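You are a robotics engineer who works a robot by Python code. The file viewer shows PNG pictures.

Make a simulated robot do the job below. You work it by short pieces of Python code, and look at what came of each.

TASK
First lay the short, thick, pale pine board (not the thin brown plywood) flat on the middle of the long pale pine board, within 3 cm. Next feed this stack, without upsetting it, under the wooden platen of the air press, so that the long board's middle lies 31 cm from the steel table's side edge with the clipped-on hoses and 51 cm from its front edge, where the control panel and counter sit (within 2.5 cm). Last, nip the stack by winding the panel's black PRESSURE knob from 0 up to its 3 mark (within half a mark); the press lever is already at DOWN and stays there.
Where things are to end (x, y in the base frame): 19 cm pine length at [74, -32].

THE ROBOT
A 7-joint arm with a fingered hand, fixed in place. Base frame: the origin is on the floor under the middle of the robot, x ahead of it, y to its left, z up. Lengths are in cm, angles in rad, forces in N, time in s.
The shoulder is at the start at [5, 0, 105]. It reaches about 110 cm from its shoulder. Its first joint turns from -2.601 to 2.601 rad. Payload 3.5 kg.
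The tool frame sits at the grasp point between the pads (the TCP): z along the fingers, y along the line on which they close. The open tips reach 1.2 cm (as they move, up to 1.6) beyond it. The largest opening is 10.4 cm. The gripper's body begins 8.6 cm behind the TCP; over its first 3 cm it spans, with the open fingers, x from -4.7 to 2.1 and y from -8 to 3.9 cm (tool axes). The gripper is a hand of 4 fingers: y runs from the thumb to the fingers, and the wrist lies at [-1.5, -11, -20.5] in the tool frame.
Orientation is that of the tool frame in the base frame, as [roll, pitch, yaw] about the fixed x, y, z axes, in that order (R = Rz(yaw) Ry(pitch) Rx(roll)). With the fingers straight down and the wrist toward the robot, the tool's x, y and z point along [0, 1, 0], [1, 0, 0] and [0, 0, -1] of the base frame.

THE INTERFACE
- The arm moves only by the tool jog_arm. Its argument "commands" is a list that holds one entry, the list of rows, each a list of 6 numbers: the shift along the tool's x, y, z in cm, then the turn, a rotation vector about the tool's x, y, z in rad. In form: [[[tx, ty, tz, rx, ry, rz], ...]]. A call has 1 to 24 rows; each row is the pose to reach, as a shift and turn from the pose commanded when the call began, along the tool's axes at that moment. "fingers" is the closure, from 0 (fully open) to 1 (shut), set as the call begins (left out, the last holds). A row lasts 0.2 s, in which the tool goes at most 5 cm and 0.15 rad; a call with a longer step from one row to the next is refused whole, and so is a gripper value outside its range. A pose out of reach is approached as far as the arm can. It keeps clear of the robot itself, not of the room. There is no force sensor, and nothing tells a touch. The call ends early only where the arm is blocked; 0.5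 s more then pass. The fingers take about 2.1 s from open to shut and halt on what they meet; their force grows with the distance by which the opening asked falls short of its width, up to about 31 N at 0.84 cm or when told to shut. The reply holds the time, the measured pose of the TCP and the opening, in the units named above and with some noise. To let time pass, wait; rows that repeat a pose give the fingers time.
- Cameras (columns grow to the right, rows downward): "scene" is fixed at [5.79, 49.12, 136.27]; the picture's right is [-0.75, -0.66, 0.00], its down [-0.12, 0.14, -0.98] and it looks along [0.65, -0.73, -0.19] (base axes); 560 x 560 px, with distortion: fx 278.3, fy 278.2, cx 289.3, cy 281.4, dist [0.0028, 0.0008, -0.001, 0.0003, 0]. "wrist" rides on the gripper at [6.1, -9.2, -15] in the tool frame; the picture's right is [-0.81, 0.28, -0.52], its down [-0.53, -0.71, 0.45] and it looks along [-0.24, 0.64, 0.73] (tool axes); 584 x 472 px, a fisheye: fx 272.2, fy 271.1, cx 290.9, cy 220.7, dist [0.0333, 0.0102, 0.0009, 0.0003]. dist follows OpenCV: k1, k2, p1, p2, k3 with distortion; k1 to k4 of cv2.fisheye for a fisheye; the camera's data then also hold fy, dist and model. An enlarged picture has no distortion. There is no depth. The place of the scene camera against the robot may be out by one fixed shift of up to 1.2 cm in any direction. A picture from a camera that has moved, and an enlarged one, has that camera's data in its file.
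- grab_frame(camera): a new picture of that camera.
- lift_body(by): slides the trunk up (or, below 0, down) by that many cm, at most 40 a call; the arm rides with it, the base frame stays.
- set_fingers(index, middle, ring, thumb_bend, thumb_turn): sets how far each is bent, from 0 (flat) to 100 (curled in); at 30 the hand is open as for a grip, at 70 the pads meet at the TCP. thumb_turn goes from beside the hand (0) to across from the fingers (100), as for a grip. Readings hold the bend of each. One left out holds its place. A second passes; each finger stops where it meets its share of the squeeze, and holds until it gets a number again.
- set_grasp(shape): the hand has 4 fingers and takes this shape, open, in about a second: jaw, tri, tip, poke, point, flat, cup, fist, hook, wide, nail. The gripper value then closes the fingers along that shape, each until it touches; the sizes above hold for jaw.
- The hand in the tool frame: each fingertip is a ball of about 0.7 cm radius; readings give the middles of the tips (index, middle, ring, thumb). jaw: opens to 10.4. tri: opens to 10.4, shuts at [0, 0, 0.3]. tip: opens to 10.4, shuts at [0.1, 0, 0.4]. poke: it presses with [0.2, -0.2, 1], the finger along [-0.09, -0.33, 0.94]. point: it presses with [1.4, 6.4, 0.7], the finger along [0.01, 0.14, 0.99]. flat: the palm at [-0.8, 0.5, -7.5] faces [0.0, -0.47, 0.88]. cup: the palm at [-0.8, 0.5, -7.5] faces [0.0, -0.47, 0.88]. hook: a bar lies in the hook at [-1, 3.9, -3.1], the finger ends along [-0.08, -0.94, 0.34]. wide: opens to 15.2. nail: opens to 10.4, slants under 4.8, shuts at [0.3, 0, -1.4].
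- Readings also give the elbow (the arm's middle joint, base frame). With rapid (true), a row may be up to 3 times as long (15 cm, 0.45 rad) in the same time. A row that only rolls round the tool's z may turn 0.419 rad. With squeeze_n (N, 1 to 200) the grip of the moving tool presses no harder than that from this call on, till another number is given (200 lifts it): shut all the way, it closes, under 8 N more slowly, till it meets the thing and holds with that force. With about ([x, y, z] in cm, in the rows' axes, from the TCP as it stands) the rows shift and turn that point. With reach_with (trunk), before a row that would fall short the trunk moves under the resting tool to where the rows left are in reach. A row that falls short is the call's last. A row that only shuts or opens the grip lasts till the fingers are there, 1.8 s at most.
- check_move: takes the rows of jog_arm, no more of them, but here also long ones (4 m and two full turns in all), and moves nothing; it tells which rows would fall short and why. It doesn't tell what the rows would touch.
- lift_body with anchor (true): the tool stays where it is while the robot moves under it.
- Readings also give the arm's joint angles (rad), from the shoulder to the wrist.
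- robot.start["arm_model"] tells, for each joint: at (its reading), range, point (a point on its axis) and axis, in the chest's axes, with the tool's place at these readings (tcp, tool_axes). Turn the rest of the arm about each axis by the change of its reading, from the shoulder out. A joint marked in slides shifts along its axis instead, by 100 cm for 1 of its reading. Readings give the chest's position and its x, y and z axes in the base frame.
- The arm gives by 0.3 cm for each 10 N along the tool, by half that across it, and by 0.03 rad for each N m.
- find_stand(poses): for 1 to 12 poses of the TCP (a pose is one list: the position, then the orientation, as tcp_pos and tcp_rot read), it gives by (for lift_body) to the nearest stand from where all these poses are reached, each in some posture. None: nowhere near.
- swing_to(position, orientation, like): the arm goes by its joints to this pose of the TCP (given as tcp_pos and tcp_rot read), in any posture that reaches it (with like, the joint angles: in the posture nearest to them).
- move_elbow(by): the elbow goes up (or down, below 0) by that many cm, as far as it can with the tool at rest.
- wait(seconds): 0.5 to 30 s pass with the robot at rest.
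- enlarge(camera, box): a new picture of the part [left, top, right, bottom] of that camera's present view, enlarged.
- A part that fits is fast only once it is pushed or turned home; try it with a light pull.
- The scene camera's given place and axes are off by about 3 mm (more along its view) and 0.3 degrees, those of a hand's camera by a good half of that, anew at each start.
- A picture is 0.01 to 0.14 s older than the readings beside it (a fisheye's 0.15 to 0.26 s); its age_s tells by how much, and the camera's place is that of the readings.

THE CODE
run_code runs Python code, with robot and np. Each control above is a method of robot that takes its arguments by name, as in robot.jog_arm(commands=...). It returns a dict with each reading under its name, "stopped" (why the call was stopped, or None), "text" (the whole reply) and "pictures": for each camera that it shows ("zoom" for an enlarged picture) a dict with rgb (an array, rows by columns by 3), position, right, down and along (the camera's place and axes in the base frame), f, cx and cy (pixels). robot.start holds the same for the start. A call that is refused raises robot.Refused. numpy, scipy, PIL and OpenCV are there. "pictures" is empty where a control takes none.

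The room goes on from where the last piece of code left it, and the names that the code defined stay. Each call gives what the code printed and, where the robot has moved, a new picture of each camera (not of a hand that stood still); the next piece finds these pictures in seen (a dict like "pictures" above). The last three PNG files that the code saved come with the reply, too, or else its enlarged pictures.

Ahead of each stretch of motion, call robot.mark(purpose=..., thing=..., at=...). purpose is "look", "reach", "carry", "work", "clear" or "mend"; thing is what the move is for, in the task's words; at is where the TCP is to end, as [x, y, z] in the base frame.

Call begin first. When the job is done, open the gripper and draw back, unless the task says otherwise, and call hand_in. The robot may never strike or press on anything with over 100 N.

Request:
begin()

```text
The code runs in /workdir/runs/start0.
time: 0.0
tcp_pos: [31.11, -47.24, 104.16]
tcp_rot: [3.139, 0.0, 1.572]
finger_gap: 10.36
shape: jaw
bend: [30.0, 30.0, 30.0, 30.0, 97.0]
fingertips: [[0.54, 5.79, 0.21], [-1.12, 5.84, 0.38], [-2.8, 5.8, -0.02], [0.04, -5.87, 0.2]]
joint angles: [1.269, 1.939, 0.073, 0.073, 0.618, -1.691, -1.114]
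elbow: [17.51, -39.67, 121.06]
trunk travel left (down, up): [-53.5, 17.5]
chest position: [-0.1, -0.02, 104.88]
chest axes: [[1.0, 0.0004, 0.0009], [-0.0004, 1.0, 0.0003], [-0.0009, -0.0003, 1.0]]
at 0 s; pictures: scene, wrist
```

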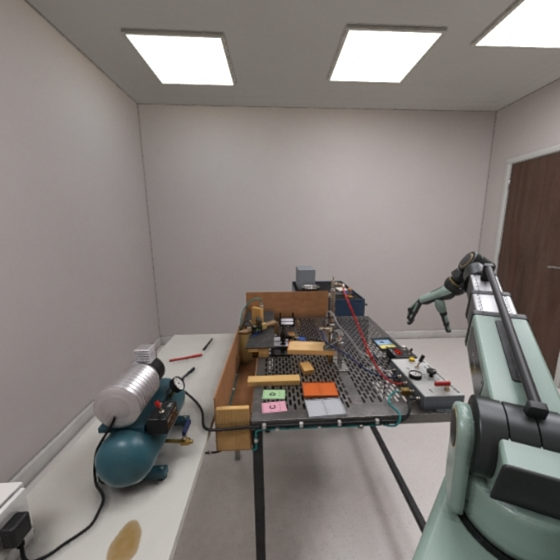

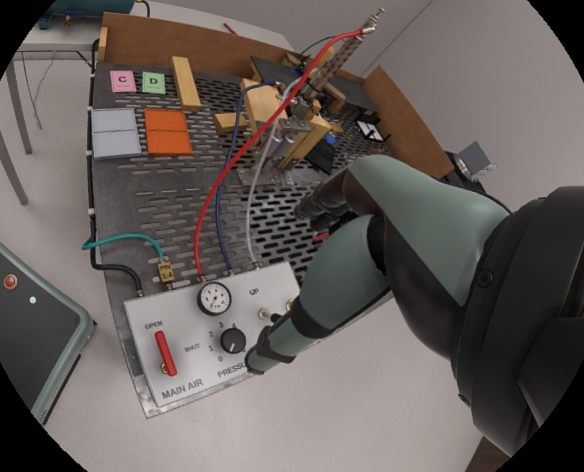

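```python
from PIL import Image
import cv2, json
print({k:(v if k!='pictures' else None) for k,v in robot.start.items()})
for c,p in robot.start['pictures'].items():
    print(c,{k:(v if k!='rgb' else v.shape) for k,v in p.items()})
z1=robot.enlarge(camera='scene',box=[210,250,470,510])
z2=robot.enlarge(camera='scene',box=[240,310,360,430])
z3=robot.enlarge(camera='wrist',box=[80,20,360,240])
for z in (z1,z2,z3):
    print({k:(v if k!='rgb' else v.shape) for k,v in z['pictures']['zoom'].items()})
```

```text
{'stopped': None, 'text': 'time: 0.0\ntcp_pos: [31.11, -47.24, 104.16]\ntcp_rot: [3.139, 0.0, 1.572]\nfinger_gap: 10.36\nshape: jaw\nbend: [30.0, 30.0, 30.0, 30.0, 97.0]\nfingertips: [[0.54, 5.79, 0.21], [-1.12, 5.84, 0.38], [-2.8, 5.8, -0.02], [0.04, -5.87, 0.2]]\njoint angles: [1.269, 1.939, 0.073, 0.073, 0.618, -1.691, -1.114]\nelbow: [17.51, -39.67, 121.06]\ntrunk travel left (down, up): [-53.5, 17.5]\nchest position: [-0.1, -0.02, 104.88]\nchest axes: [[1.0, 0.0004, 0.0009], [-0.0004, 1.0, 0.0003], [-0.0009, -0.0003, 1.0]]', 'time': 0.0, 'tcp_pos': [31.11, -47.24, 104.16], 'tcp_rot': [3.139, 0.0, 1.572], 'finger_gap': 10.36, 'shape': 'jaw', 'bend': [30.0, 30.0, 30.0, 30.0, 97.0], 'fingertips': [[0.54, 5.79, 0.21], [-1.12, 5.84, 0.38], [-2.8, 5.8, -0.02], [0.04, -5.87, 0.2]], 'joint angles': [1.269, 1.939, 0.073, 0.073, 0.618, -1.691, -1.114], 'elbow': [17.51, -39.67, 121.06], 'trunk travel left (down, up)': [-53.5, 17.5], 'chest position': [-0.1, -0.02, 104.88], 'chest axes': [[1.0, 0.0004, 0.0009], [-0.0004, 1.0, 0.0003], [-0.0009, -0.0003, 1.0]], 'pictures': None, 'arm_model': {'at': [1.26816, 1.93889, 0.07348, 0.07348, 0.61715, -1.6914, -1.11352], 'range': [[-2.56563, 2.56563], [0.66323, 2.40855], [0.0, 0.24435], [0.0, 0.24435], [-2.86234, 2.86234], [-2.00713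, 2.00713], [-3.00197, 3.00197]], 'point': [[5.08, 0.03, -12.94], [5.09, 0.03, 0.06], [14.93, -31.45, 12.78], [17.53, -39.78, 16.15], [17.53, -39.78, 16.15], [20.32, -48.68, 19.75], [24.22, -48.68, 14.56]], 'axis': [[-0.0009, -0.0003, -1.0], [-0.9546, -0.298, 0.0009], [0.2783, -0.8905, 0.3599], [0.2783, -0.8905, 0.3599], [0.2783, -0.8905, 0.3599], [-0.7169, -0.442, -0.5392], [0.6011, -0.0001, -0.7991]], 'slides': [False, False, True, True, False, False, False], 'tcp': [31.34, -47.18, -0.78], 'tool_axes': [[-0.0004, 1.0, -0.0004], [1.0, 0.0004, -0.0008], [-0.0008, -0.0004, -1.0]]}}
scene {'position': array([  5.79,  49.12, 136.27]), 'right': array([-0.7482, -0.6635,  0.    ]), 'down': array([-0.1247,  0.1406, -0.9822]), 'along': array([ 0.6517, -0.7348, -0.188 ]), 'f': 278.3, 'cx': 289.3, 'cy': 281.4, 'fy': 278.2, 'dist': array([ 0.0028,  0.0008, -0.001 ,  0.0003,  0.    ]), 'model': 'radial', 'age_s': 0.093, 'rgb': (560, 560, 3)}
wrist {'position': array([ 22.09, -41.18, 119.04]), 'right': array([ 0.2747, -0.8112,  0.5162]), 'down': array([-0.7123, -0.5323, -0.4575]), 'along': array([ 0.646 , -0.2419, -0.724 ]), 'f': 272.2, 'cx': 290.9, 'cy': 220.7, 'fy': 271.1, 'dist': array([0.0333, 0.0102, 0.0009, 0.0003]), 'model': 'fisheye', 'age_s': 0.175, 'rgb': (472, 584, 3)}
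{'position': array([  5.79,  49.12, 136.27]), 'right': array([-0.7482, -0.6635,  0.    ]), 'down': array([-0.1247,  0.1406, -0.9822]), 'along': array([ 0.6517, -0.7348, -0.188 ]), 'f': 599.3, 'cx': 171.1, 'cy': 67.4, 'age_s': 0.093, 'rgb': (560, 560, 3)}
{'position': array([  5.79,  49.12, 136.27]), 'right': array([-0.7482, -0.6635,  0.    ]), 'down': array([-0.1247,  0.1406, -0.9822]), 'along': array([ 0.6517, -0.7348, -0.188 ]), 'f': 1297.8, 'cx': 230.1, 'cy': -133.7, 'age_s': 0.093, 'rgb': (560, 560, 3)}
{'position': array([ 22.09, -41.18, 119.04]), 'right': array([ 0.2747, -0.8112,  0.5162]), 'down': array([-0.7123, -0.5323, -0.4575]), 'along': array([ 0.646 , -0.2419, -0.724 ]), 'f': 390.2, 'cx': 462.4, 'cy': 495.8, 'age_s': 0.175, 'rgb': (584, 584, 3)}
at 0 s; pictures: 002_zoom.png, 003_zoom.png, 004_zoom.png
```

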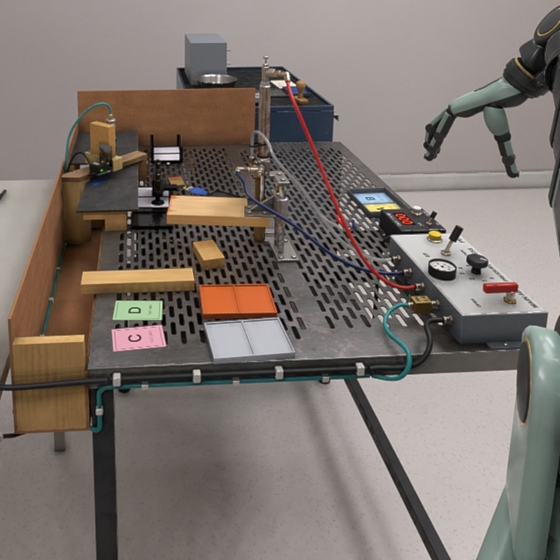

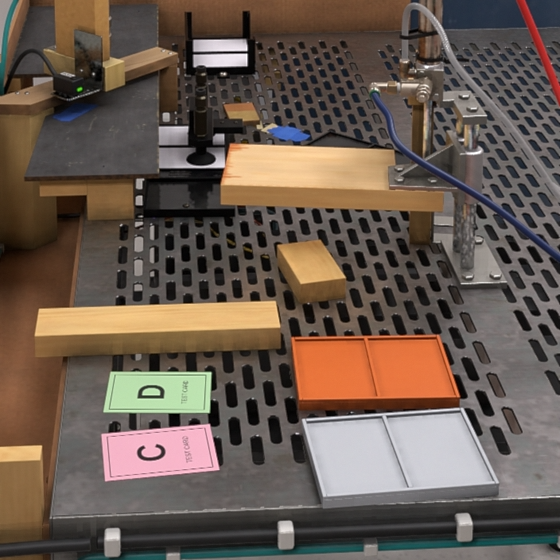

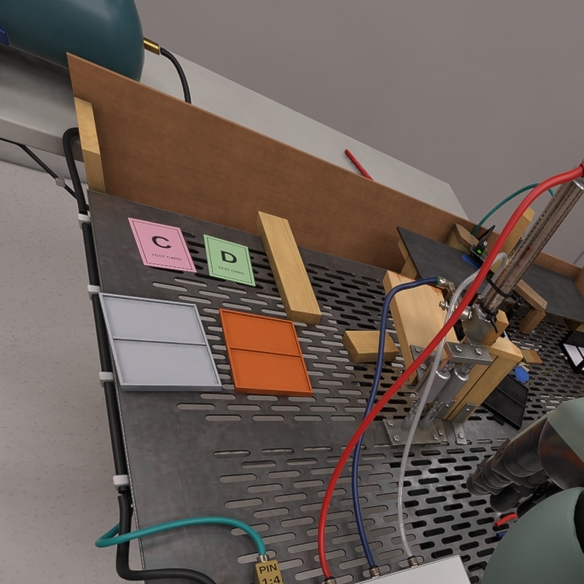

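```python
Z={}
def zoom(name,cam,box,scale=1):
    z=robot.enlarge(camera=cam,box=box)['pictures']['zoom']
    Z[name]=z
    im=Image.fromarray(z['rgb'])
    if scale!=1: im=im.resize((int(im.width*scale),int(im.height*scale)),Image.BICUBIC)
    im.save(name+'.png')
    print(name,z['f'],z['cx'],z['cy'],z['rgb'].shape)
    return z
Z['s1']=z1['pictures']['zoom'];Z['s2']=z2['pictures']['zoom'];Z['w1']=z3['pictures']['zoom']
zoom('s3','scene',[242,330,335,423],2)
zoom('w2','wrist',[160,45,280,165],2)
zoom('s4','scene',[275,295,368,388],2)
```

```text
s3 1672.8 284.8 -292.2 (560, 560, 3)
w2 976.0 603.5 786.9 (584, 584, 3)
s4 1674.3 86.3 -82.1 (560, 560, 3)
at 0 s; pictures: s3.png, w2.png, s4.png
```

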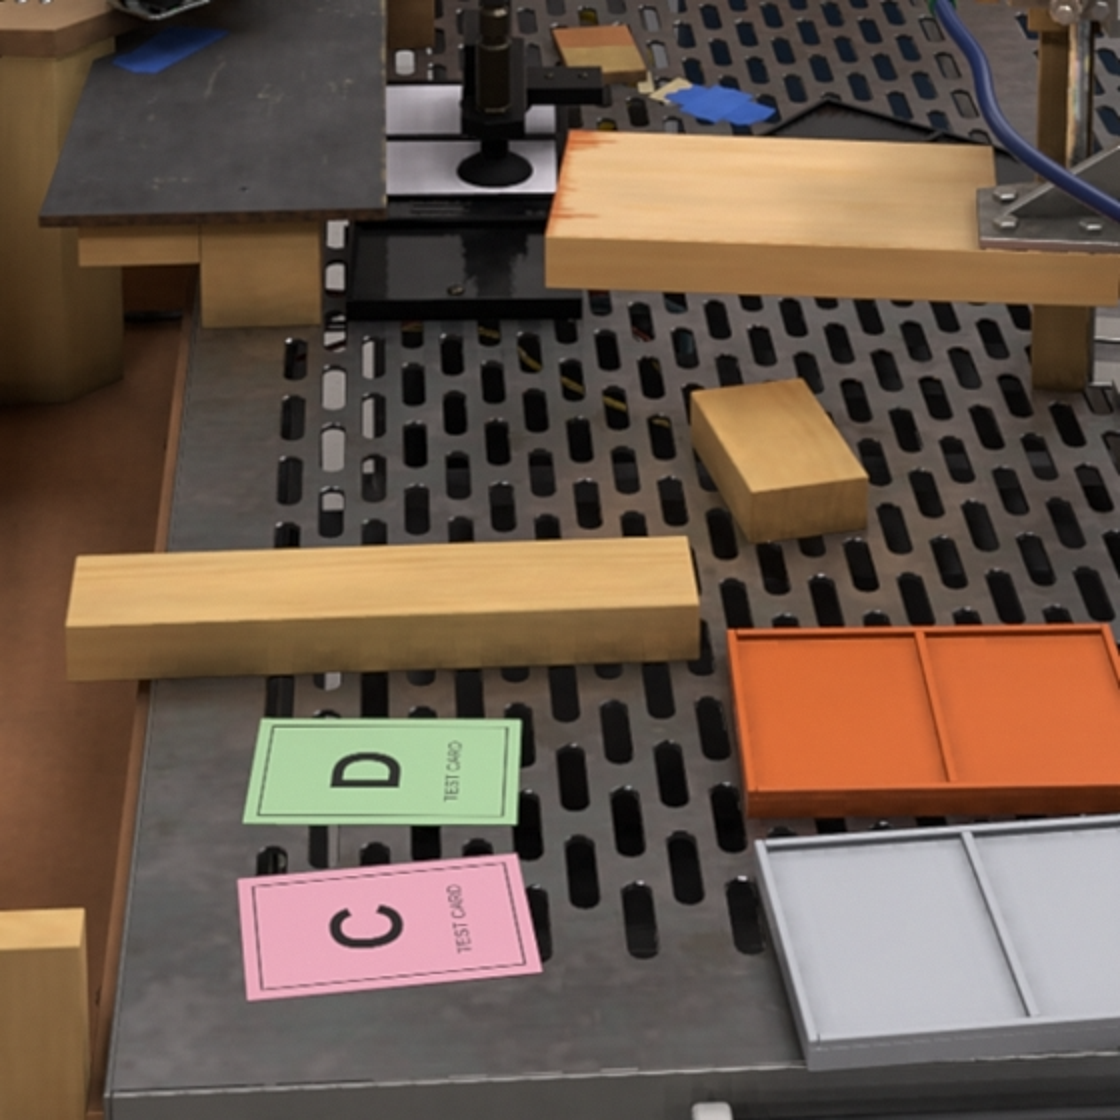

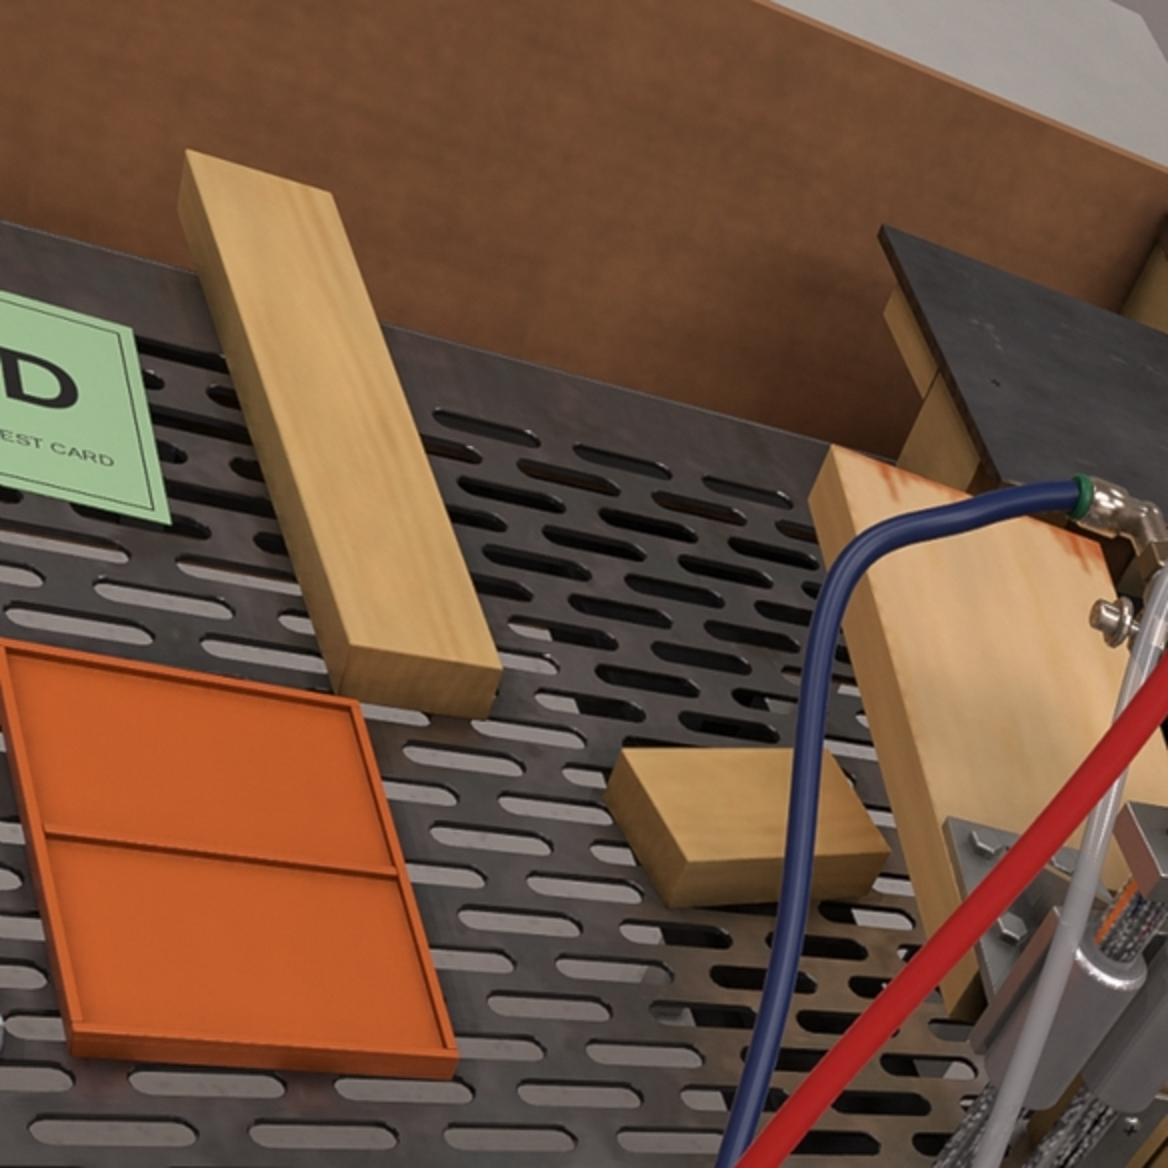

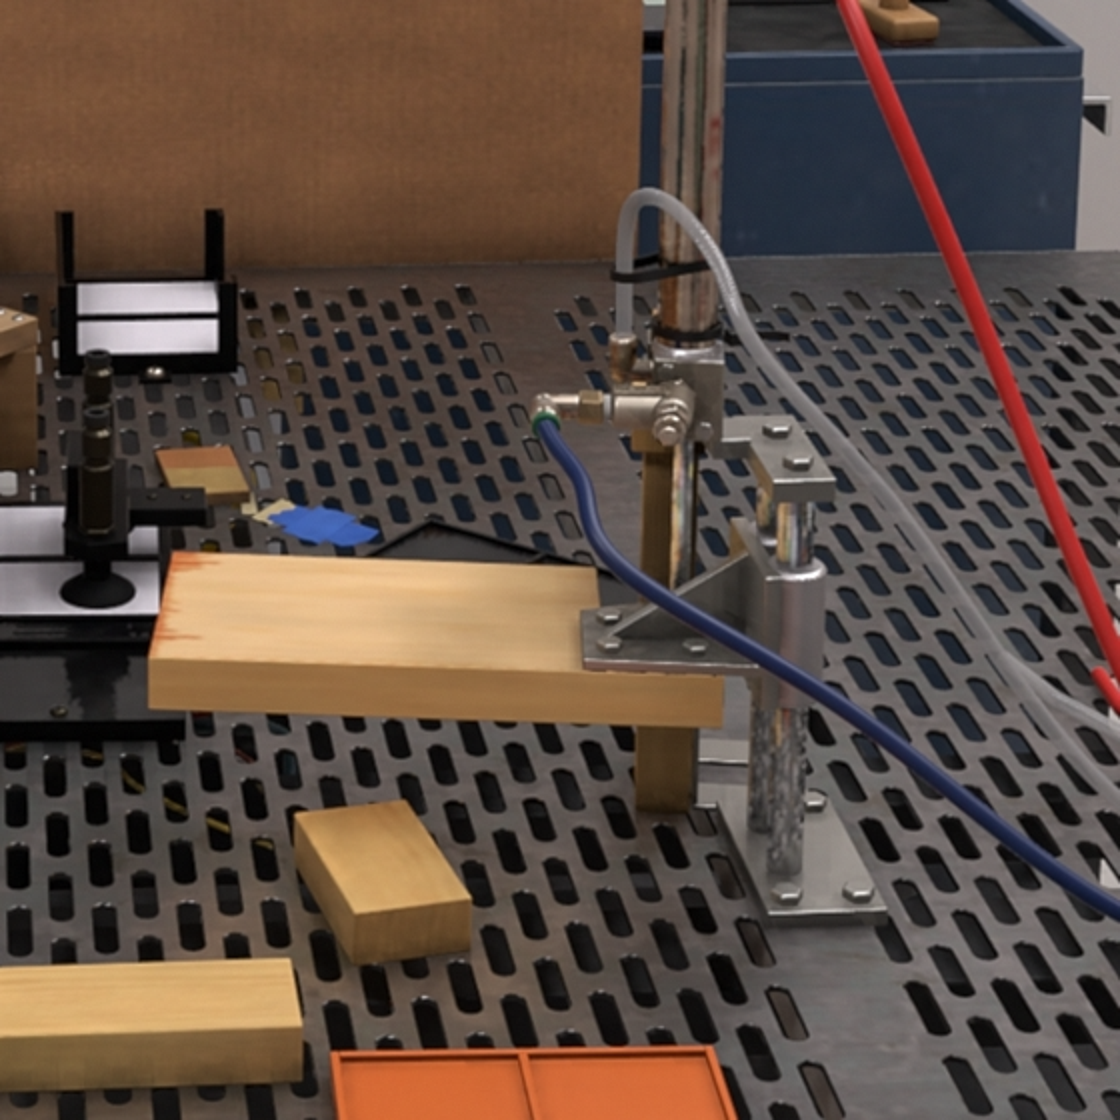

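```python
def ray(z,u,v,scale=1):
    u=(u+0.5)/scale-0.5; v=(v+0.5)/scale-0.5
    x=(u-z['cx'])/z['f']; y=(v-z['cy'])/z.get('fy',z['f'])
    if z.get('model')=='fisheye':
        K=np.array([[z['f'],0,z['cx']],[0,z['fy'],z['cy']],[0,0,1]])
        td=np.hypot(x,y); th=td; k=z['dist']
        for _ in range(20):
            th=td/(1+k[0]*th**2+k[1]*th**4+k[2]*th**6+k[3]*th**8)
        d=np.sin(th)*(x*z['right']+y*z['down'])/max(td,1e-9)+np.cos(th)*z['along']
    else:
        d=x*z['right']+y*z['down']+z['along']
    return np.array(z['position'],float),d/np.linalg.norm(d)
def tri(*rs):
    A=np.zeros((3,3));b=np.zeros(3)
    for o,d in rs:
        M=np.eye(3)-np.outer(d,d);A+=M;b+=M@o
    p=np.linalg.solve(A,b)
    return p,[float(np.linalg.norm(np.cross(p-o,d))) for o,d in rs]
def onz(r,h):
    o,d=r; return o+d*(h-o[2])/d[2]
def proj(z,p,scale=1):
    q=np.array(p,float)-z['position']; x,y,w=q@z['right'],q@z['down'],q@z['along']
    if z.get('model')=='fisheye':
        r=np.hypot(x,y); th=np.arctan2(r,w);k=z['dist']
        td=th*(1+k[0]*th**2+k[1]*th**4+k[2]*th**6+k[3]*th**8)
        u=z['cx']+z['f']*td*x/r; v=z['cy']+z['fy']*td*y/r
    else:
        u=z['cx']+z['f']*x/w; v=z['cy']+z.get('fy',z['f'])*y/w
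    return np.array([(u+.5)*scale-.5,(v+.5)*scale-.5])
np.set_printoptions(precision=2,suppress=True)
pts={'L far-near top':((67,626),(187,150)),'L far-far top':((77,557),(332,193)),'L in-near top':((698,604),(349,645)),'L in-far top':((686,536),(501,668)),
'L in-near bot':((699,657),(338,695)),'L far-near bot':((67,680),(178,208)),
'S a':((750,491),(623,748)),'S b':((867,476),(688,862)),'S c':((803,379),(890,851)),'S d':((691,392),(826,749)),'S a bot':((752,542),(607,797)),'S b bot':((866,527),(673,907)),
'plat near top':((547,236),(833,446)),'plat near bot':((546,286),(808,498)),'plat far top':((571,130),(1100,541)),
'D':((521,719),(171,524)),'D2':((261,718),(133,328)),'orange':((728,630),(359,702)),'dark':((41,216),(884,225))}
for k,(a,b) in pts.items():
    p,e=tri(ray(Z['s3'],*a,2),ray(Z['w2'],*b,2)); print(k,p,np.round(e,2))
```

```text
L far-near top [78.32 -9.6  82.12] [0.51 0.51]
L far-far top [ 81.1  -12.36  82.14] [0.5 0.5]
L in-near top [ 64.74 -22.86  82.24] [0.47 0.47]
L in-far top [ 67.47 -25.6   82.32] [0.47 0.47]
L in-near bot [ 64.75 -22.86  80.55] [0.54 0.54]
L far-near bot [78.35 -9.55 80.36] [0.52 0.52]
S a [ 67.73 -29.14  82.31] [0.47 0.47]
S b [ 65.42 -32.35  82.33] [0.44 0.44]
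S c [ 70.98 -36.2   82.41] [0.44 0.44]
S d [ 73.31 -32.99  82.34] [0.41 0.41]
S a bot [ 67.72 -29.22  80.54] [0.52 0.52]
S b bot [ 65.54 -32.44  80.52] [0.52 0.52]
plat near top [ 76.4  -29.14  88.41] [0.39 0.39]
plat near bot [ 76.41 -29.07  86.65] [0.41 0.41]
plat far top [ 81.51 -36.15  88.54] [0.38 0.38]
D [ 66.68 -16.99  80.41] [0.52 0.52]
D2 [ 72.54 -12.04  80.34] [0.52 0.52]
orange [ 64.23 -23.64  81.27] [0.5 0.5]
dark [ 96.03 -23.47  85.2 ] [0.42 0.42]
at 0 s; pictures: none, as the robot has not moved
```

```python
zoom('s5','scene',[375,335,468,428],2)
zoom('w3','wrist',[110,240,310,440],2)
zoom('s6','scene',[240,355,333,448],2)
```

```text
s5 1674.3 -514.2 -322.6 (560, 560, 3)
w3 513.5 524.2 -36.8 (584, 584, 3)
s6 1672.8 296.9 -442.7 (560, 560, 3)
at 0 s; pictures: s5.png, w3.png, s6.png
```

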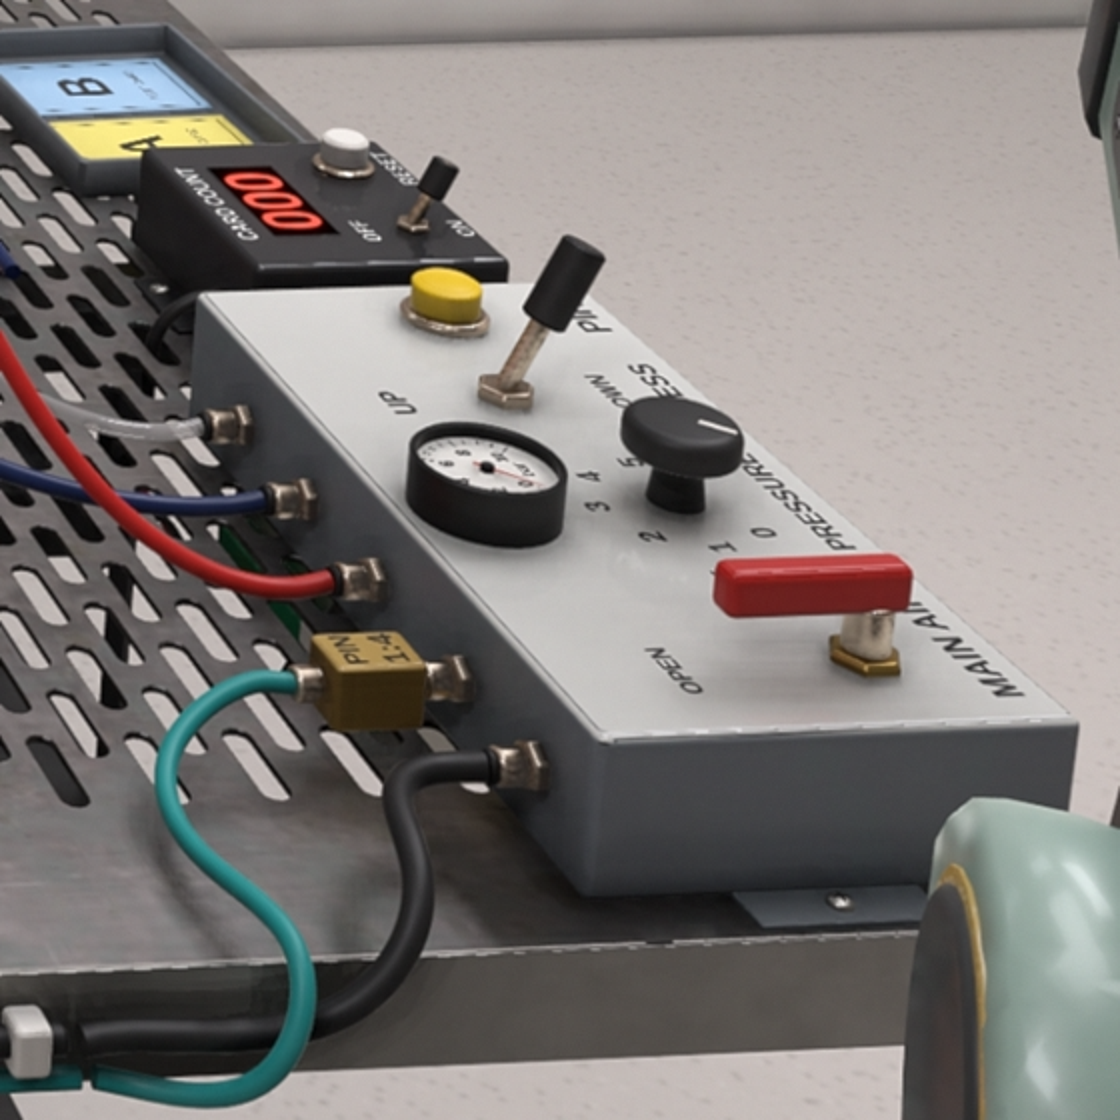

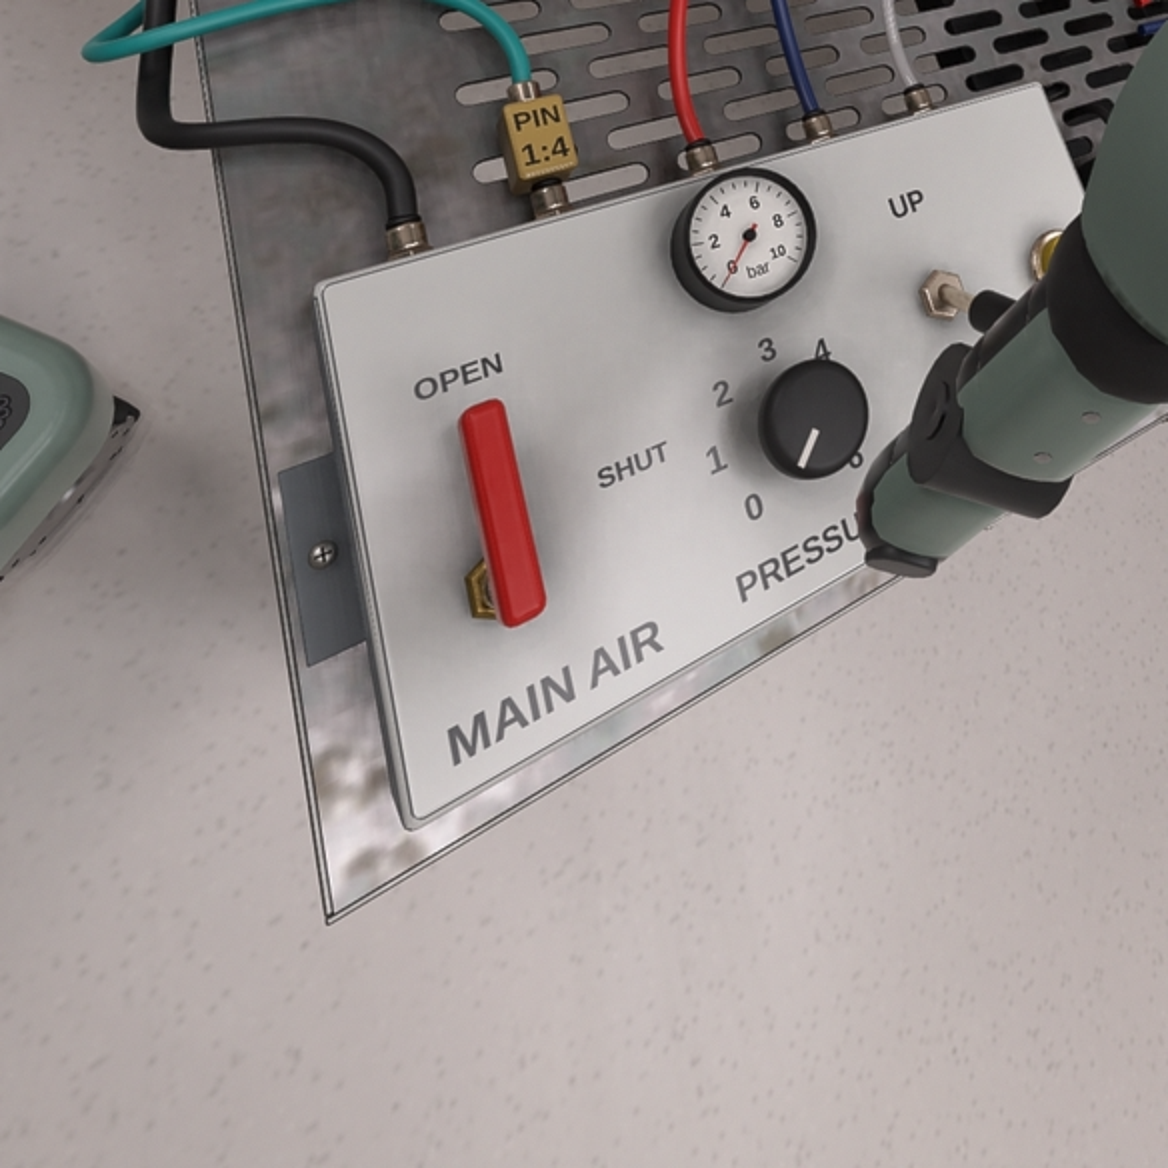

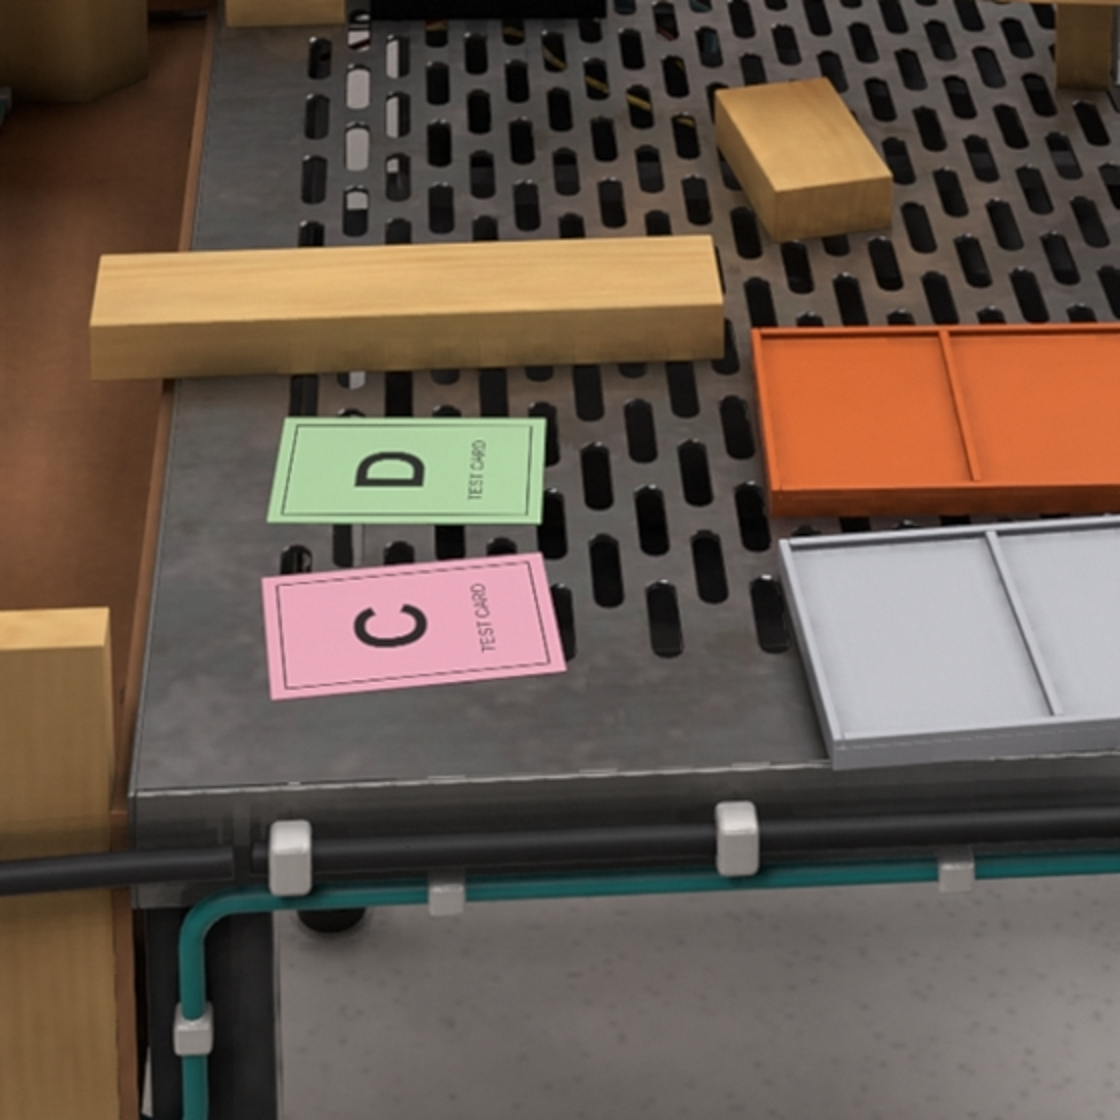

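```python
pts2={'panel c1':((601,741),(323,287)),'panel c2':((1078,722),(415,820)),'panel c3':((200,293),(1038,83)),'screw':((840,900),(322,553)),'gauge':((487,467),(750,234)),
'knob ptr in':((699,421),(816,430)),'knob ptr out':((736,433),(802,467)),'0':((763,532),(753,507)),'1':((719,547),(716,460)),'2':((648,537),(722,393)),'3':((597,506),(767,349)),'UP':((397,402),(906,204)),'lever nut':((506,385),(942,293)),'flange':((735,893),(277,470))}
pairs=[(k,ray(Z['s3'],*a,2),ray(Z['w2'],*b,2)) for k,(a,b) in pts.items()]+[(k,ray(Z['s5'],*a,2),ray(Z['w3'],*b,2)) for k,(a,b) in pts2.items()]
for k,r1,r2 in pairs[len(pts):]:
    p,e=tri(r1,r2); print(k,p,np.round(e,2))
# estimate shift
A=[];b=[]
for k,(o1,d1),(o2,d2) in pairs:
    n=np.cross(d1,d2);n/=np.linalg.norm(n);A.append(n);b.append(n@(o2-o1))
A=np.array(A);b=np.array(b)
print(np.c_[A,b])
sh=np.linalg.solve(A.T@A+0.02*np.eye(3),A.T@b);print('shift',sh,b-A@sh)
for k,(o1,d1),r2 in pairs:
    p,e=tri((o1+sh,d1),r2); print(k,p,np.round(e,2))
```

```text
panel c1 [ 26.91 -37.33  84.92] [0.69 0.69]
panel c2 [ 17.92 -46.18  84.83] [0.79 0.79]
panel c3 [ 43.92 -54.27  85.53] [0.49 0.49]
screw [ 21.86 -41.08  80.61] [0.73 0.73]
gauge [ 32.71 -46.48  86.71] [0.64 0.64]
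knob ptr in [ 28.27 -50.51  88.03] [0.65 0.65]
knob ptr out [ 27.3  -50.57  87.95] [0.65 0.65]
0 [ 26.35 -50.48  85.24] [0.66 0.66]
1 [ 27.07 -48.9   85.2 ] [0.64 0.64]
2 [ 28.73 -48.19  85.2 ] [0.62 0.62]
3 [ 30.31 -48.84  85.33] [0.65 0.65]
UP [ 36.64 -51.11  85.49] [0.57 0.57]
lever nut [ 34.22 -53.36  85.99] [0.59 0.59]
flange [ 23.47 -38.82  81.13] [0.38 0.38]
[[ 0.57 -0.07  0.82  1.02]
 [ 0.55 -0.07  0.83  1.  ]
 [ 0.66 -0.04  0.75  0.94]
 [ 0.63 -0.04  0.77  0.93]
 [ 0.67 -0.03  0.74  1.08]
 [ 0.58 -0.06  0.81  1.05]
 [ 0.63 -0.05  0.78  0.94]
 [ 0.64 -0.04  0.76  0.89]
 [ 0.6  -0.05  0.8   0.89]
 [ 0.58 -0.06  0.81  0.82]
 [ 0.64 -0.04  0.76  1.04]
 [ 0.66 -0.04  0.75  1.04]
 [ 0.5  -0.08  0.86  0.78]
 [ 0.52 -0.08  0.85  0.82]
 [ 0.46 -0.09  0.88  0.76]
 [ 0.66 -0.04  0.75  1.03]
 [ 0.62 -0.05  0.78  1.05]
 [ 0.67 -0.03  0.74  1.01]
 [ 0.43 -0.1   0.9   0.84]
 [ 0.98  0.13  0.17  1.39]
 [ 0.98  0.18 -0.12  1.57]
 [ 0.84  0.04  0.55  0.99]
 [ 0.99  0.16  0.01  1.45]
 [ 0.94  0.1   0.31  1.28]
 [ 0.98  0.13  0.18  1.29]
 [ 0.98  0.14  0.14  1.29]
 [ 0.98  0.14  0.1   1.32]
 [ 0.98  0.14  0.13  1.27]
 [ 0.97  0.13  0.18  1.24]
 [ 0.97  0.12  0.23  1.3 ]
 [ 0.92  0.08  0.39  1.13]
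 [ 0.94  0.09  0.33  1.19]
 [ 0.99  0.16  0.06  0.76]]
shift [ 1.29 -0.15  0.19] [ 0.12  0.12 -0.06 -0.04  0.06  0.13 -0.02 -0.1  -0.05 -0.1   0.05  0.03
 -0.04 -0.03 -0.02  0.03  0.09 -0.01  0.1   0.11  0.36 -0.19  0.2   0.01
  0.02  0.01  0.05 -0.   -0.04  0.02 -0.12 -0.08 -0.5 ]
L far-near top [78.97 -9.41 82.24] [0.06 0.06]
L far-far top [ 81.79 -12.17  82.24] [0.06 0.06]
L in-near top [ 65.47 -22.7   82.28] [0.03 0.03]
L in-far top [ 68.24 -25.47  82.33] [0.02 0.02]
L in-near bot [ 65.47 -22.72  80.58] [0.03 0.03]
L far-near bot [79.   -9.36 80.48] [0.06 0.06]
S a [ 68.53 -29.04  82.3 ] [0.01 0.01]
S b [ 66.24 -32.27  82.29] [0.05 0.05]
S c [ 71.87 -36.16  82.34] [0.02 0.02]
S d [ 74.18 -32.93  82.28] [0.05 0.05]
S a bot [ 68.51 -29.11  80.53] [0.03 0.03]
S b bot [ 66.35 -32.36  80.48] [0.02 0.02]
plat near top [ 77.28 -29.02  88.39] [0.02 0.02]
plat near bot [ 77.27 -28.96  86.63] [0.01 0.01]
plat far top [ 82.5  -36.11  88.47] [0.01 0.01]
D [ 67.36 -16.82  80.48] [0.01 0.01]
D2 [ 73.19 -11.86  80.45] [0.04 0.04]
orange [ 64.96 -23.5   81.3 ] [0. 0.]
dark [ 96.87 -23.35  85.23] [0.05 0.05]
panel c1 [ 27.51 -37.26  85.18] [0.05 0.05]
panel c2 [ 18.57 -45.99  85.34] [0.18 0.18]
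panel c3 [ 44.71 -54.42  85.41] [0.1 0.1]
screw [ 22.48 -40.98  81.01] [0.1 0.1]
gauge [ 33.33 -46.43  86.84] [0.01 0.01]
knob ptr in [ 28.86 -50.38  88.28] [0.01 0.01]
knob ptr out [ 27.89 -50.43  88.24] [0.01 0.01]
0 [ 26.93 -50.32  85.58] [0.02 0.02]
1 [ 27.65 -48.76  85.5 ] [0. 0.]
2 [ 29.32 -48.08  85.46] [0.02 0.02]
3 [ 30.91 -48.75  85.55] [0.01 0.01]
UP [ 37.3  -51.12  85.53] [0.06 0.06]
lever nut [ 34.86 -53.34  86.09] [0.04 0.04]
flange [ 24.08 -38.75  81.5 ] [0.25 0.25]
at 0 s; pictures: none, as the robot has not moved
```

```python
SH=sh.copy()
def sray(z,u,v,scale=1):
    o,d=ray(z,u,v,scale); return o+SH,d
ZT=80.5
c0=onz(ray(Z['w3'],329,917,2),ZT); s1=onz(ray(Z['w3'],194,0,2),ZT); f1=onz(ray(Z['w3'],1168,415,2),ZT)
c1=onz(sray(Z['s6'],133,793,2),ZT); s2=onz(sray(Z['s5'],0,975,2),ZT); s3=onz(sray(Z['s5'],915,932,2),ZT)
c1w=onz(ray(Z['w1'],88,192),ZT)
print(c0,s1,f1,c1,c1w,s2,s3)
for a,b_ in ((c0,s1),(c0,c1),(c0,c1w),(s3,c1),(c0,f1)):
    d=b_-a; print(np.degrees(np.arctan2(d[1],d[0])),np.linalg.norm(d))
zoom('w4','wrist',[200,0,400,200],2)
zoom('s7','scene',[290,265,430,405],2)
zoom('s8','scene',[225,295,318,388],2)
```

```text
[ 16.2  -45.89  80.5 ] [ 34.   -28.33  80.5 ] [ 36.92 -66.93  80.5 ] [64.01  1.87 80.5 ] [63.93  1.28 80.5 ] [ 37.61 -24.5   80.5 ] [ 20.75 -41.68  80.5 ]
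44.60338151725 24.99932162815844
44.96601279211724 67.57286639918425
44.66085218271145 67.10115021652605
45.18807869165654 61.37954014841093
-45.43857734384168 29.53234793477456
w4 580.0 263.5 628.1 (584, 584, 3)
s7 1112.3 -2.2 65.5 (560, 560, 3)
s8 1674.3 387.0 -82.1 (560, 560, 3)
at 0 s; pictures: w4.png, s7.png, s8.png
```

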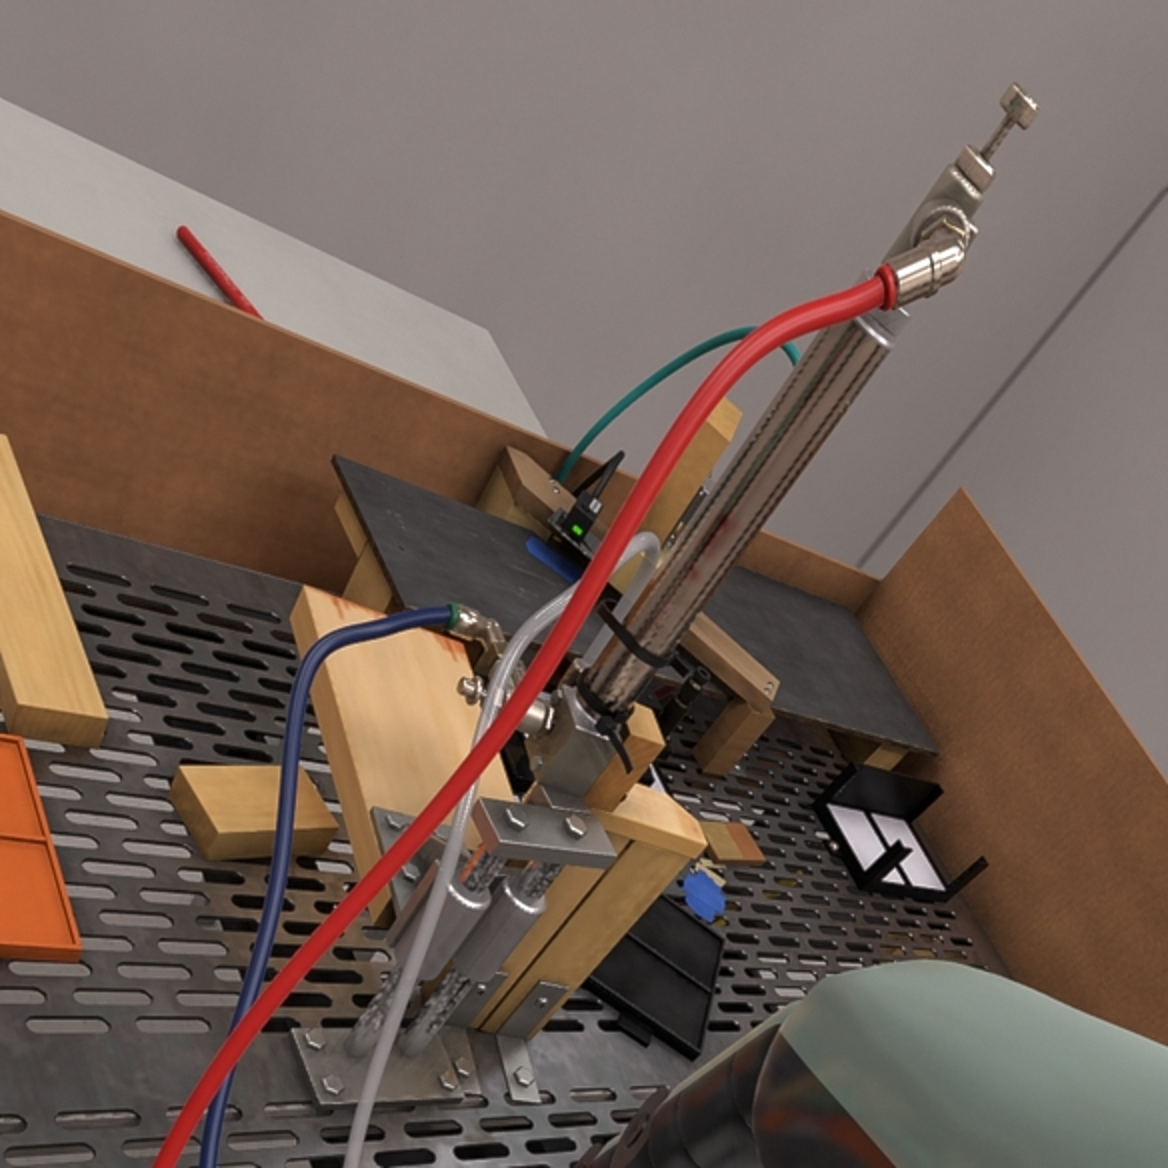

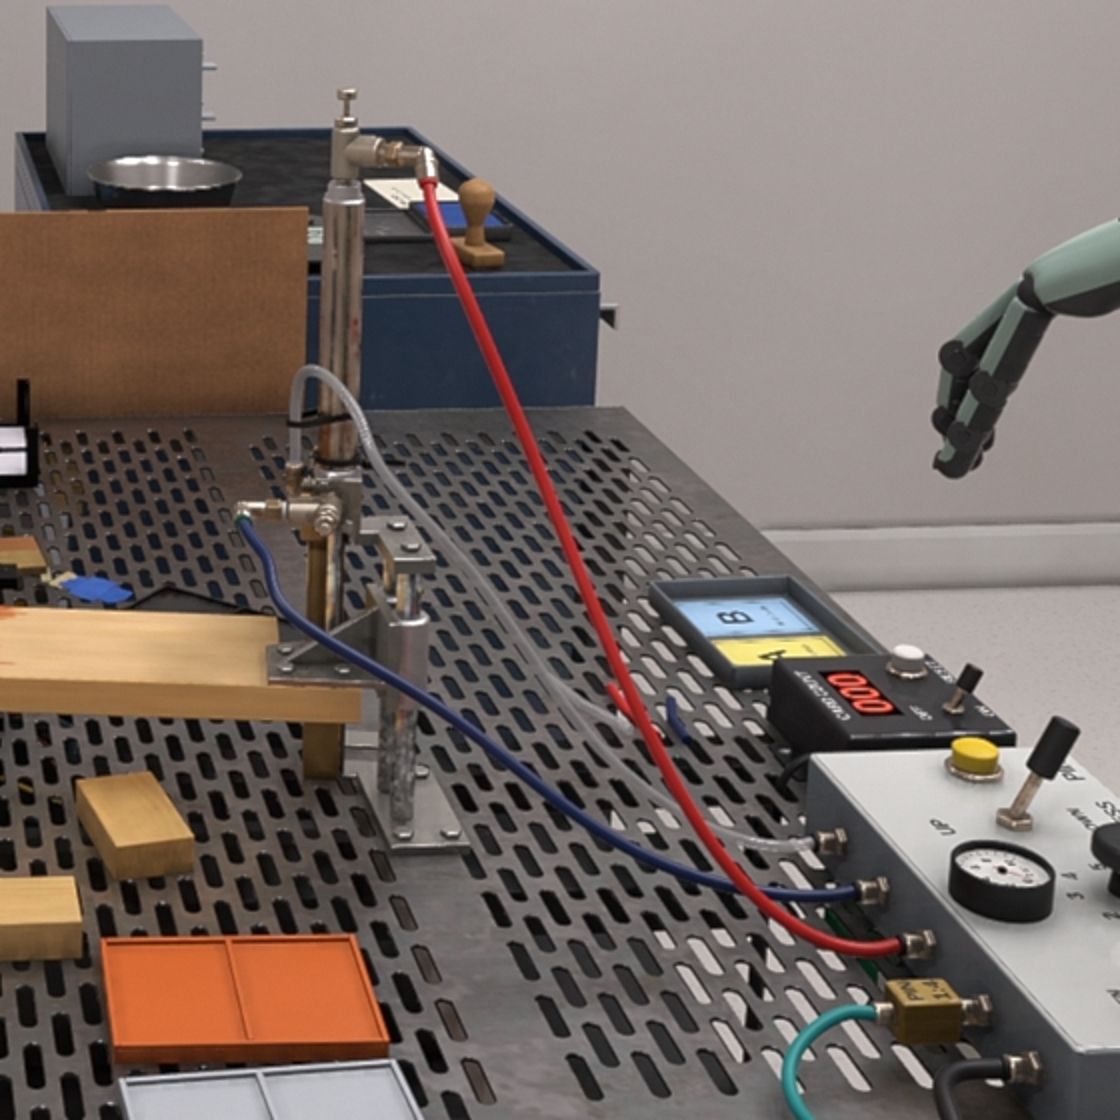

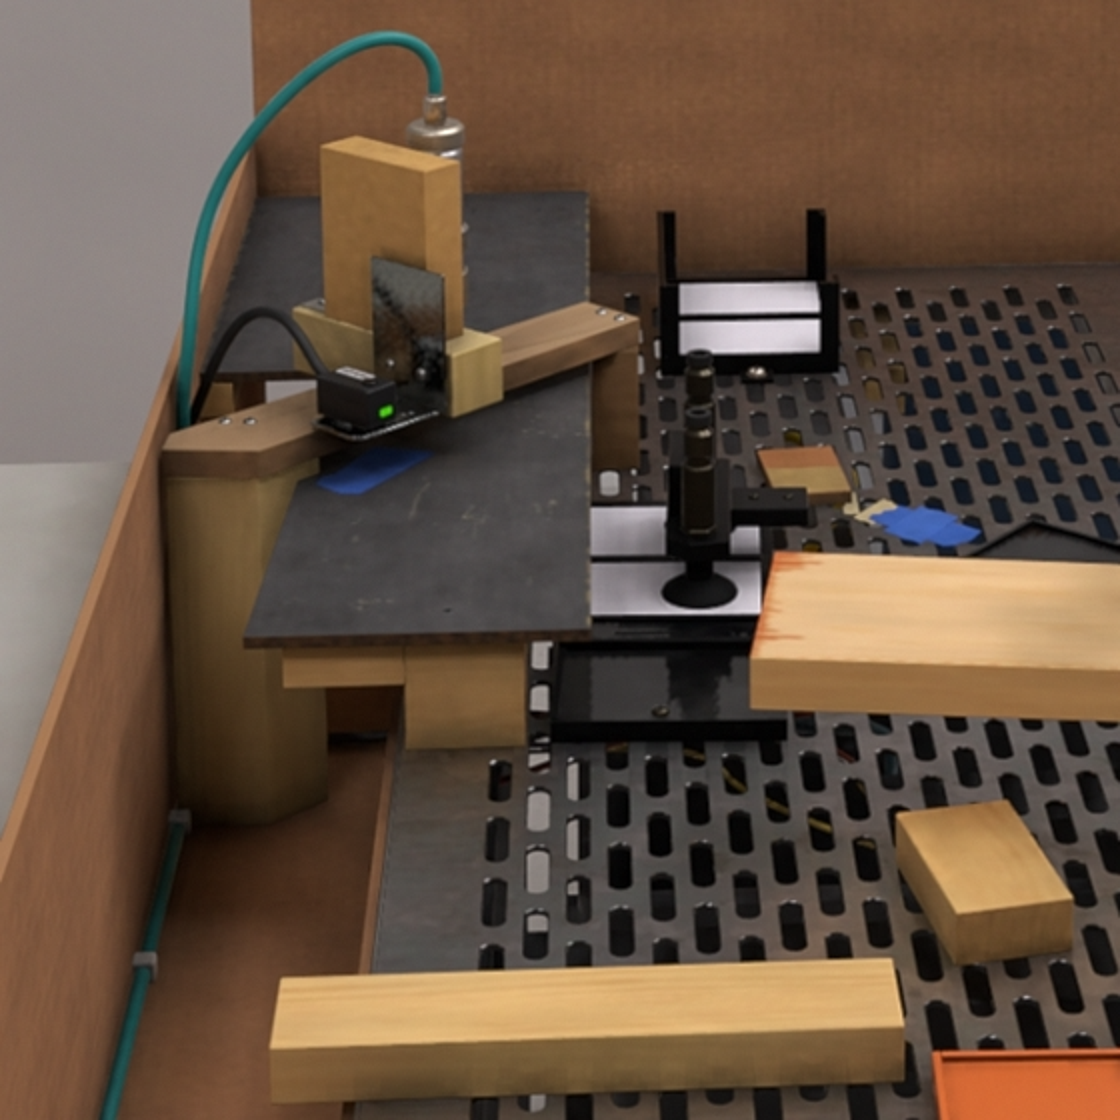

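```python
yawT=np.radians(44.7);U=np.array([np.cos(yawT),np.sin(yawT),0]);V=np.array([np.sin(yawT),-np.cos(yawT),0]);O=np.array([16.2,-45.89,0]);EZ=np.array([0,0,1.])
def T(p): p=np.array(p,float)-O; return np.array([p@U,p@V,p[2]])
def B(a,b,z): return O+a*U+b*V+z*EZ
print('target',B(51,31,0))
for k,(o1,d1),r2 in pairs:
    p,e=tri((o1+sh,d1),r2); print(k,T(p))
for k,a,b_ in [('blue fit',(243,519),(455,617)),('red fit',(429,184),(886,286)),('cyl top',(347,93),(1020,103)),('plat in bot',(360,723),(383,930)),('guide bolt',(411,546),(516,820)),('bracket',(268,682),(373,808)),('base c',(468,848),(322,1103)),('base c2',(390,850),(292,1030))]:
    p,e=tri(sray(Z['s7'],*a,2),ray(Z['w4'],*b_,2)); print(k,T(p),np.round(e,2))
def dense(P,n=20):
    P=np.array(P,float);return np.vstack([np.linspace(P[i],P[i+1],n) for i in range(len(P)-1)])
def trace(za,A_,zb,B_):
    out=[]
    for a in A_:
        r=sray(za,*a,2);best=min(((tri(r,ray(zb,*b_,2))) for b_ in dense(B_)),key=lambda t:t[1][0])
        out.append(best[0]);print('  ',T(best[0]),round(best[1][0],2))
    return out
print('blue');blue=trace(Z['s7'],[(245,525),(262,555),(275,595),(305,628),(360,662),(430,703),(500,755)],Z['w4'],[(450,617),(390,625),(335,640),(308,670),(295,730),(285,820),(270,920),(240,1020),(218,1100),(208,1165)])
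print('red');red=trace(Z['s7'],[(432,200),(460,280),(500,380),(545,490),(590,600),(640,720),(690,820)],Z['w4'],[(880,290),(800,318),(745,355),(690,420),(630,520),(570,625),(500,735),(420,835),(330,935),(240,1040),(165,1160)])
print('black tray',T(onz(sray(Z['s3'],348,319,2),ZT)),T(onz(sray(Z['s3'],581,317,2),ZT)))
print('shelf',T(onz(sray(Z['s3'],385,208,2),85.2)),'leg',T(onz(sray(Z['s3'],320,326,2),ZT)),'post',T(onz(sray(Z['s3'],1033,390,2),ZT)))
```

```text
target [ 74.26 -32.05   0.  ]
L far-near top [70.28 18.22 82.24]
L far-far top [70.33 22.17 82.24]
L in-near top [51.33 18.18 82.28]
L in-far top [51.35 22.08 82.33]
L in-near bot [51.32 18.19 80.58]
L far-near bot [70.33 18.21 80.48]
S a [49.05 24.83 82.3 ]
S b [45.15 25.52 82.29]
S c [46.42 32.25 82.34]
S d [50.33 31.57 82.28]
S a bot [48.98 24.87 80.53]
S b bot [45.16 25.66 80.48]
plat near top [55.28 30.98 88.39]
plat near bot [55.32 30.92 86.63]
plat far top [54.   39.68 88.47]
D [56.82 15.32 80.48]
D2 [64.45 15.9  80.45]
orange [50.41 18.38 81.3 ]
dark [73.2  40.72 85.23]
panel c1 [14.11  1.83 85.18]
panel c2 [ 1.61  1.74 85.34]
panel c3 [14.27 26.12 85.41]
screw [ 7.91  0.92 81.01]
gauge [11.79 12.44 86.84]
knob ptr in [ 5.84 12.1  88.28]
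knob ptr out [ 5.12 11.45 88.24]
0 [ 4.51 10.7  85.58]
1 [ 6.12 10.1  85.5 ]
2 [ 7.78 10.78 85.46]
3 [ 8.45 12.38 85.55]
UP [11.32 18.56 85.53]
lever nut [ 8.02 18.42 86.09]
flange [10.63  0.47 81.5 ]
blue fit [42.43 29.08 97.11] [0.12 0.12]
red fit [ 33.89  28.87 113.88] [0.12 0.12]
cyl top [ 37.2   32.58 117.69] [0.12 0.12]
plat in bot [36.39 28.75 86.45] [0.03 0.03]
guide bolt [34.02 29.05 95.53] [0.13 0.13]
bracket [41.04 28.99 88.67] [0.01 0.01]
base c [31.35 26.37 80.87] [0.03 0.03]
base c2 [35.25 26.31 80.87] [0.01 0.01]
blue
   [42.4  28.84 96.98] 0.03
   [41.96 26.42 96.38] 0.02
   [41.7  24.27 95.25] 0.0
   [40.44 23.19 94.01] 0.02
   [37.99 22.35 92.67] 0.02
   [34.86 21.43 90.98] 0.03
   [31.75 20.27 88.81] 0.04
red
   [ 33.86  28.34 113.35] 0.02
   [ 33.21  25.2  110.22] 0.0
   [ 31.56  23.7  105.84] 0.03
   [ 29.75  21.92 101.07] 0.01
   [28.22 19.46 96.7 ] 0.0
   [26.55 16.77 92.08] 0.05
   [24.81 15.07 88.27] 0.12
black tray [62.15 41.49 80.5 ] [53.55 41.18 80.5 ]
shelf [60.74 40.68 85.2 ] leg [63.17 40.98 80.5 ] post [37.95 34.63 80.5 ]
at 0 s; pictures: none, as the robot has not moved
```

```python
zoom('s9','scene',[395,245,495,345],2)
zoom('w5','wrist',[195,295,285,385],2)
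```

```text
s9 1557.5 -589.8 203.4 (560, 560, 3)
w5 1354.5 586.9 -379.9 (584, 584, 3)
at 0 s; pictures: s9.png, w5.png
```

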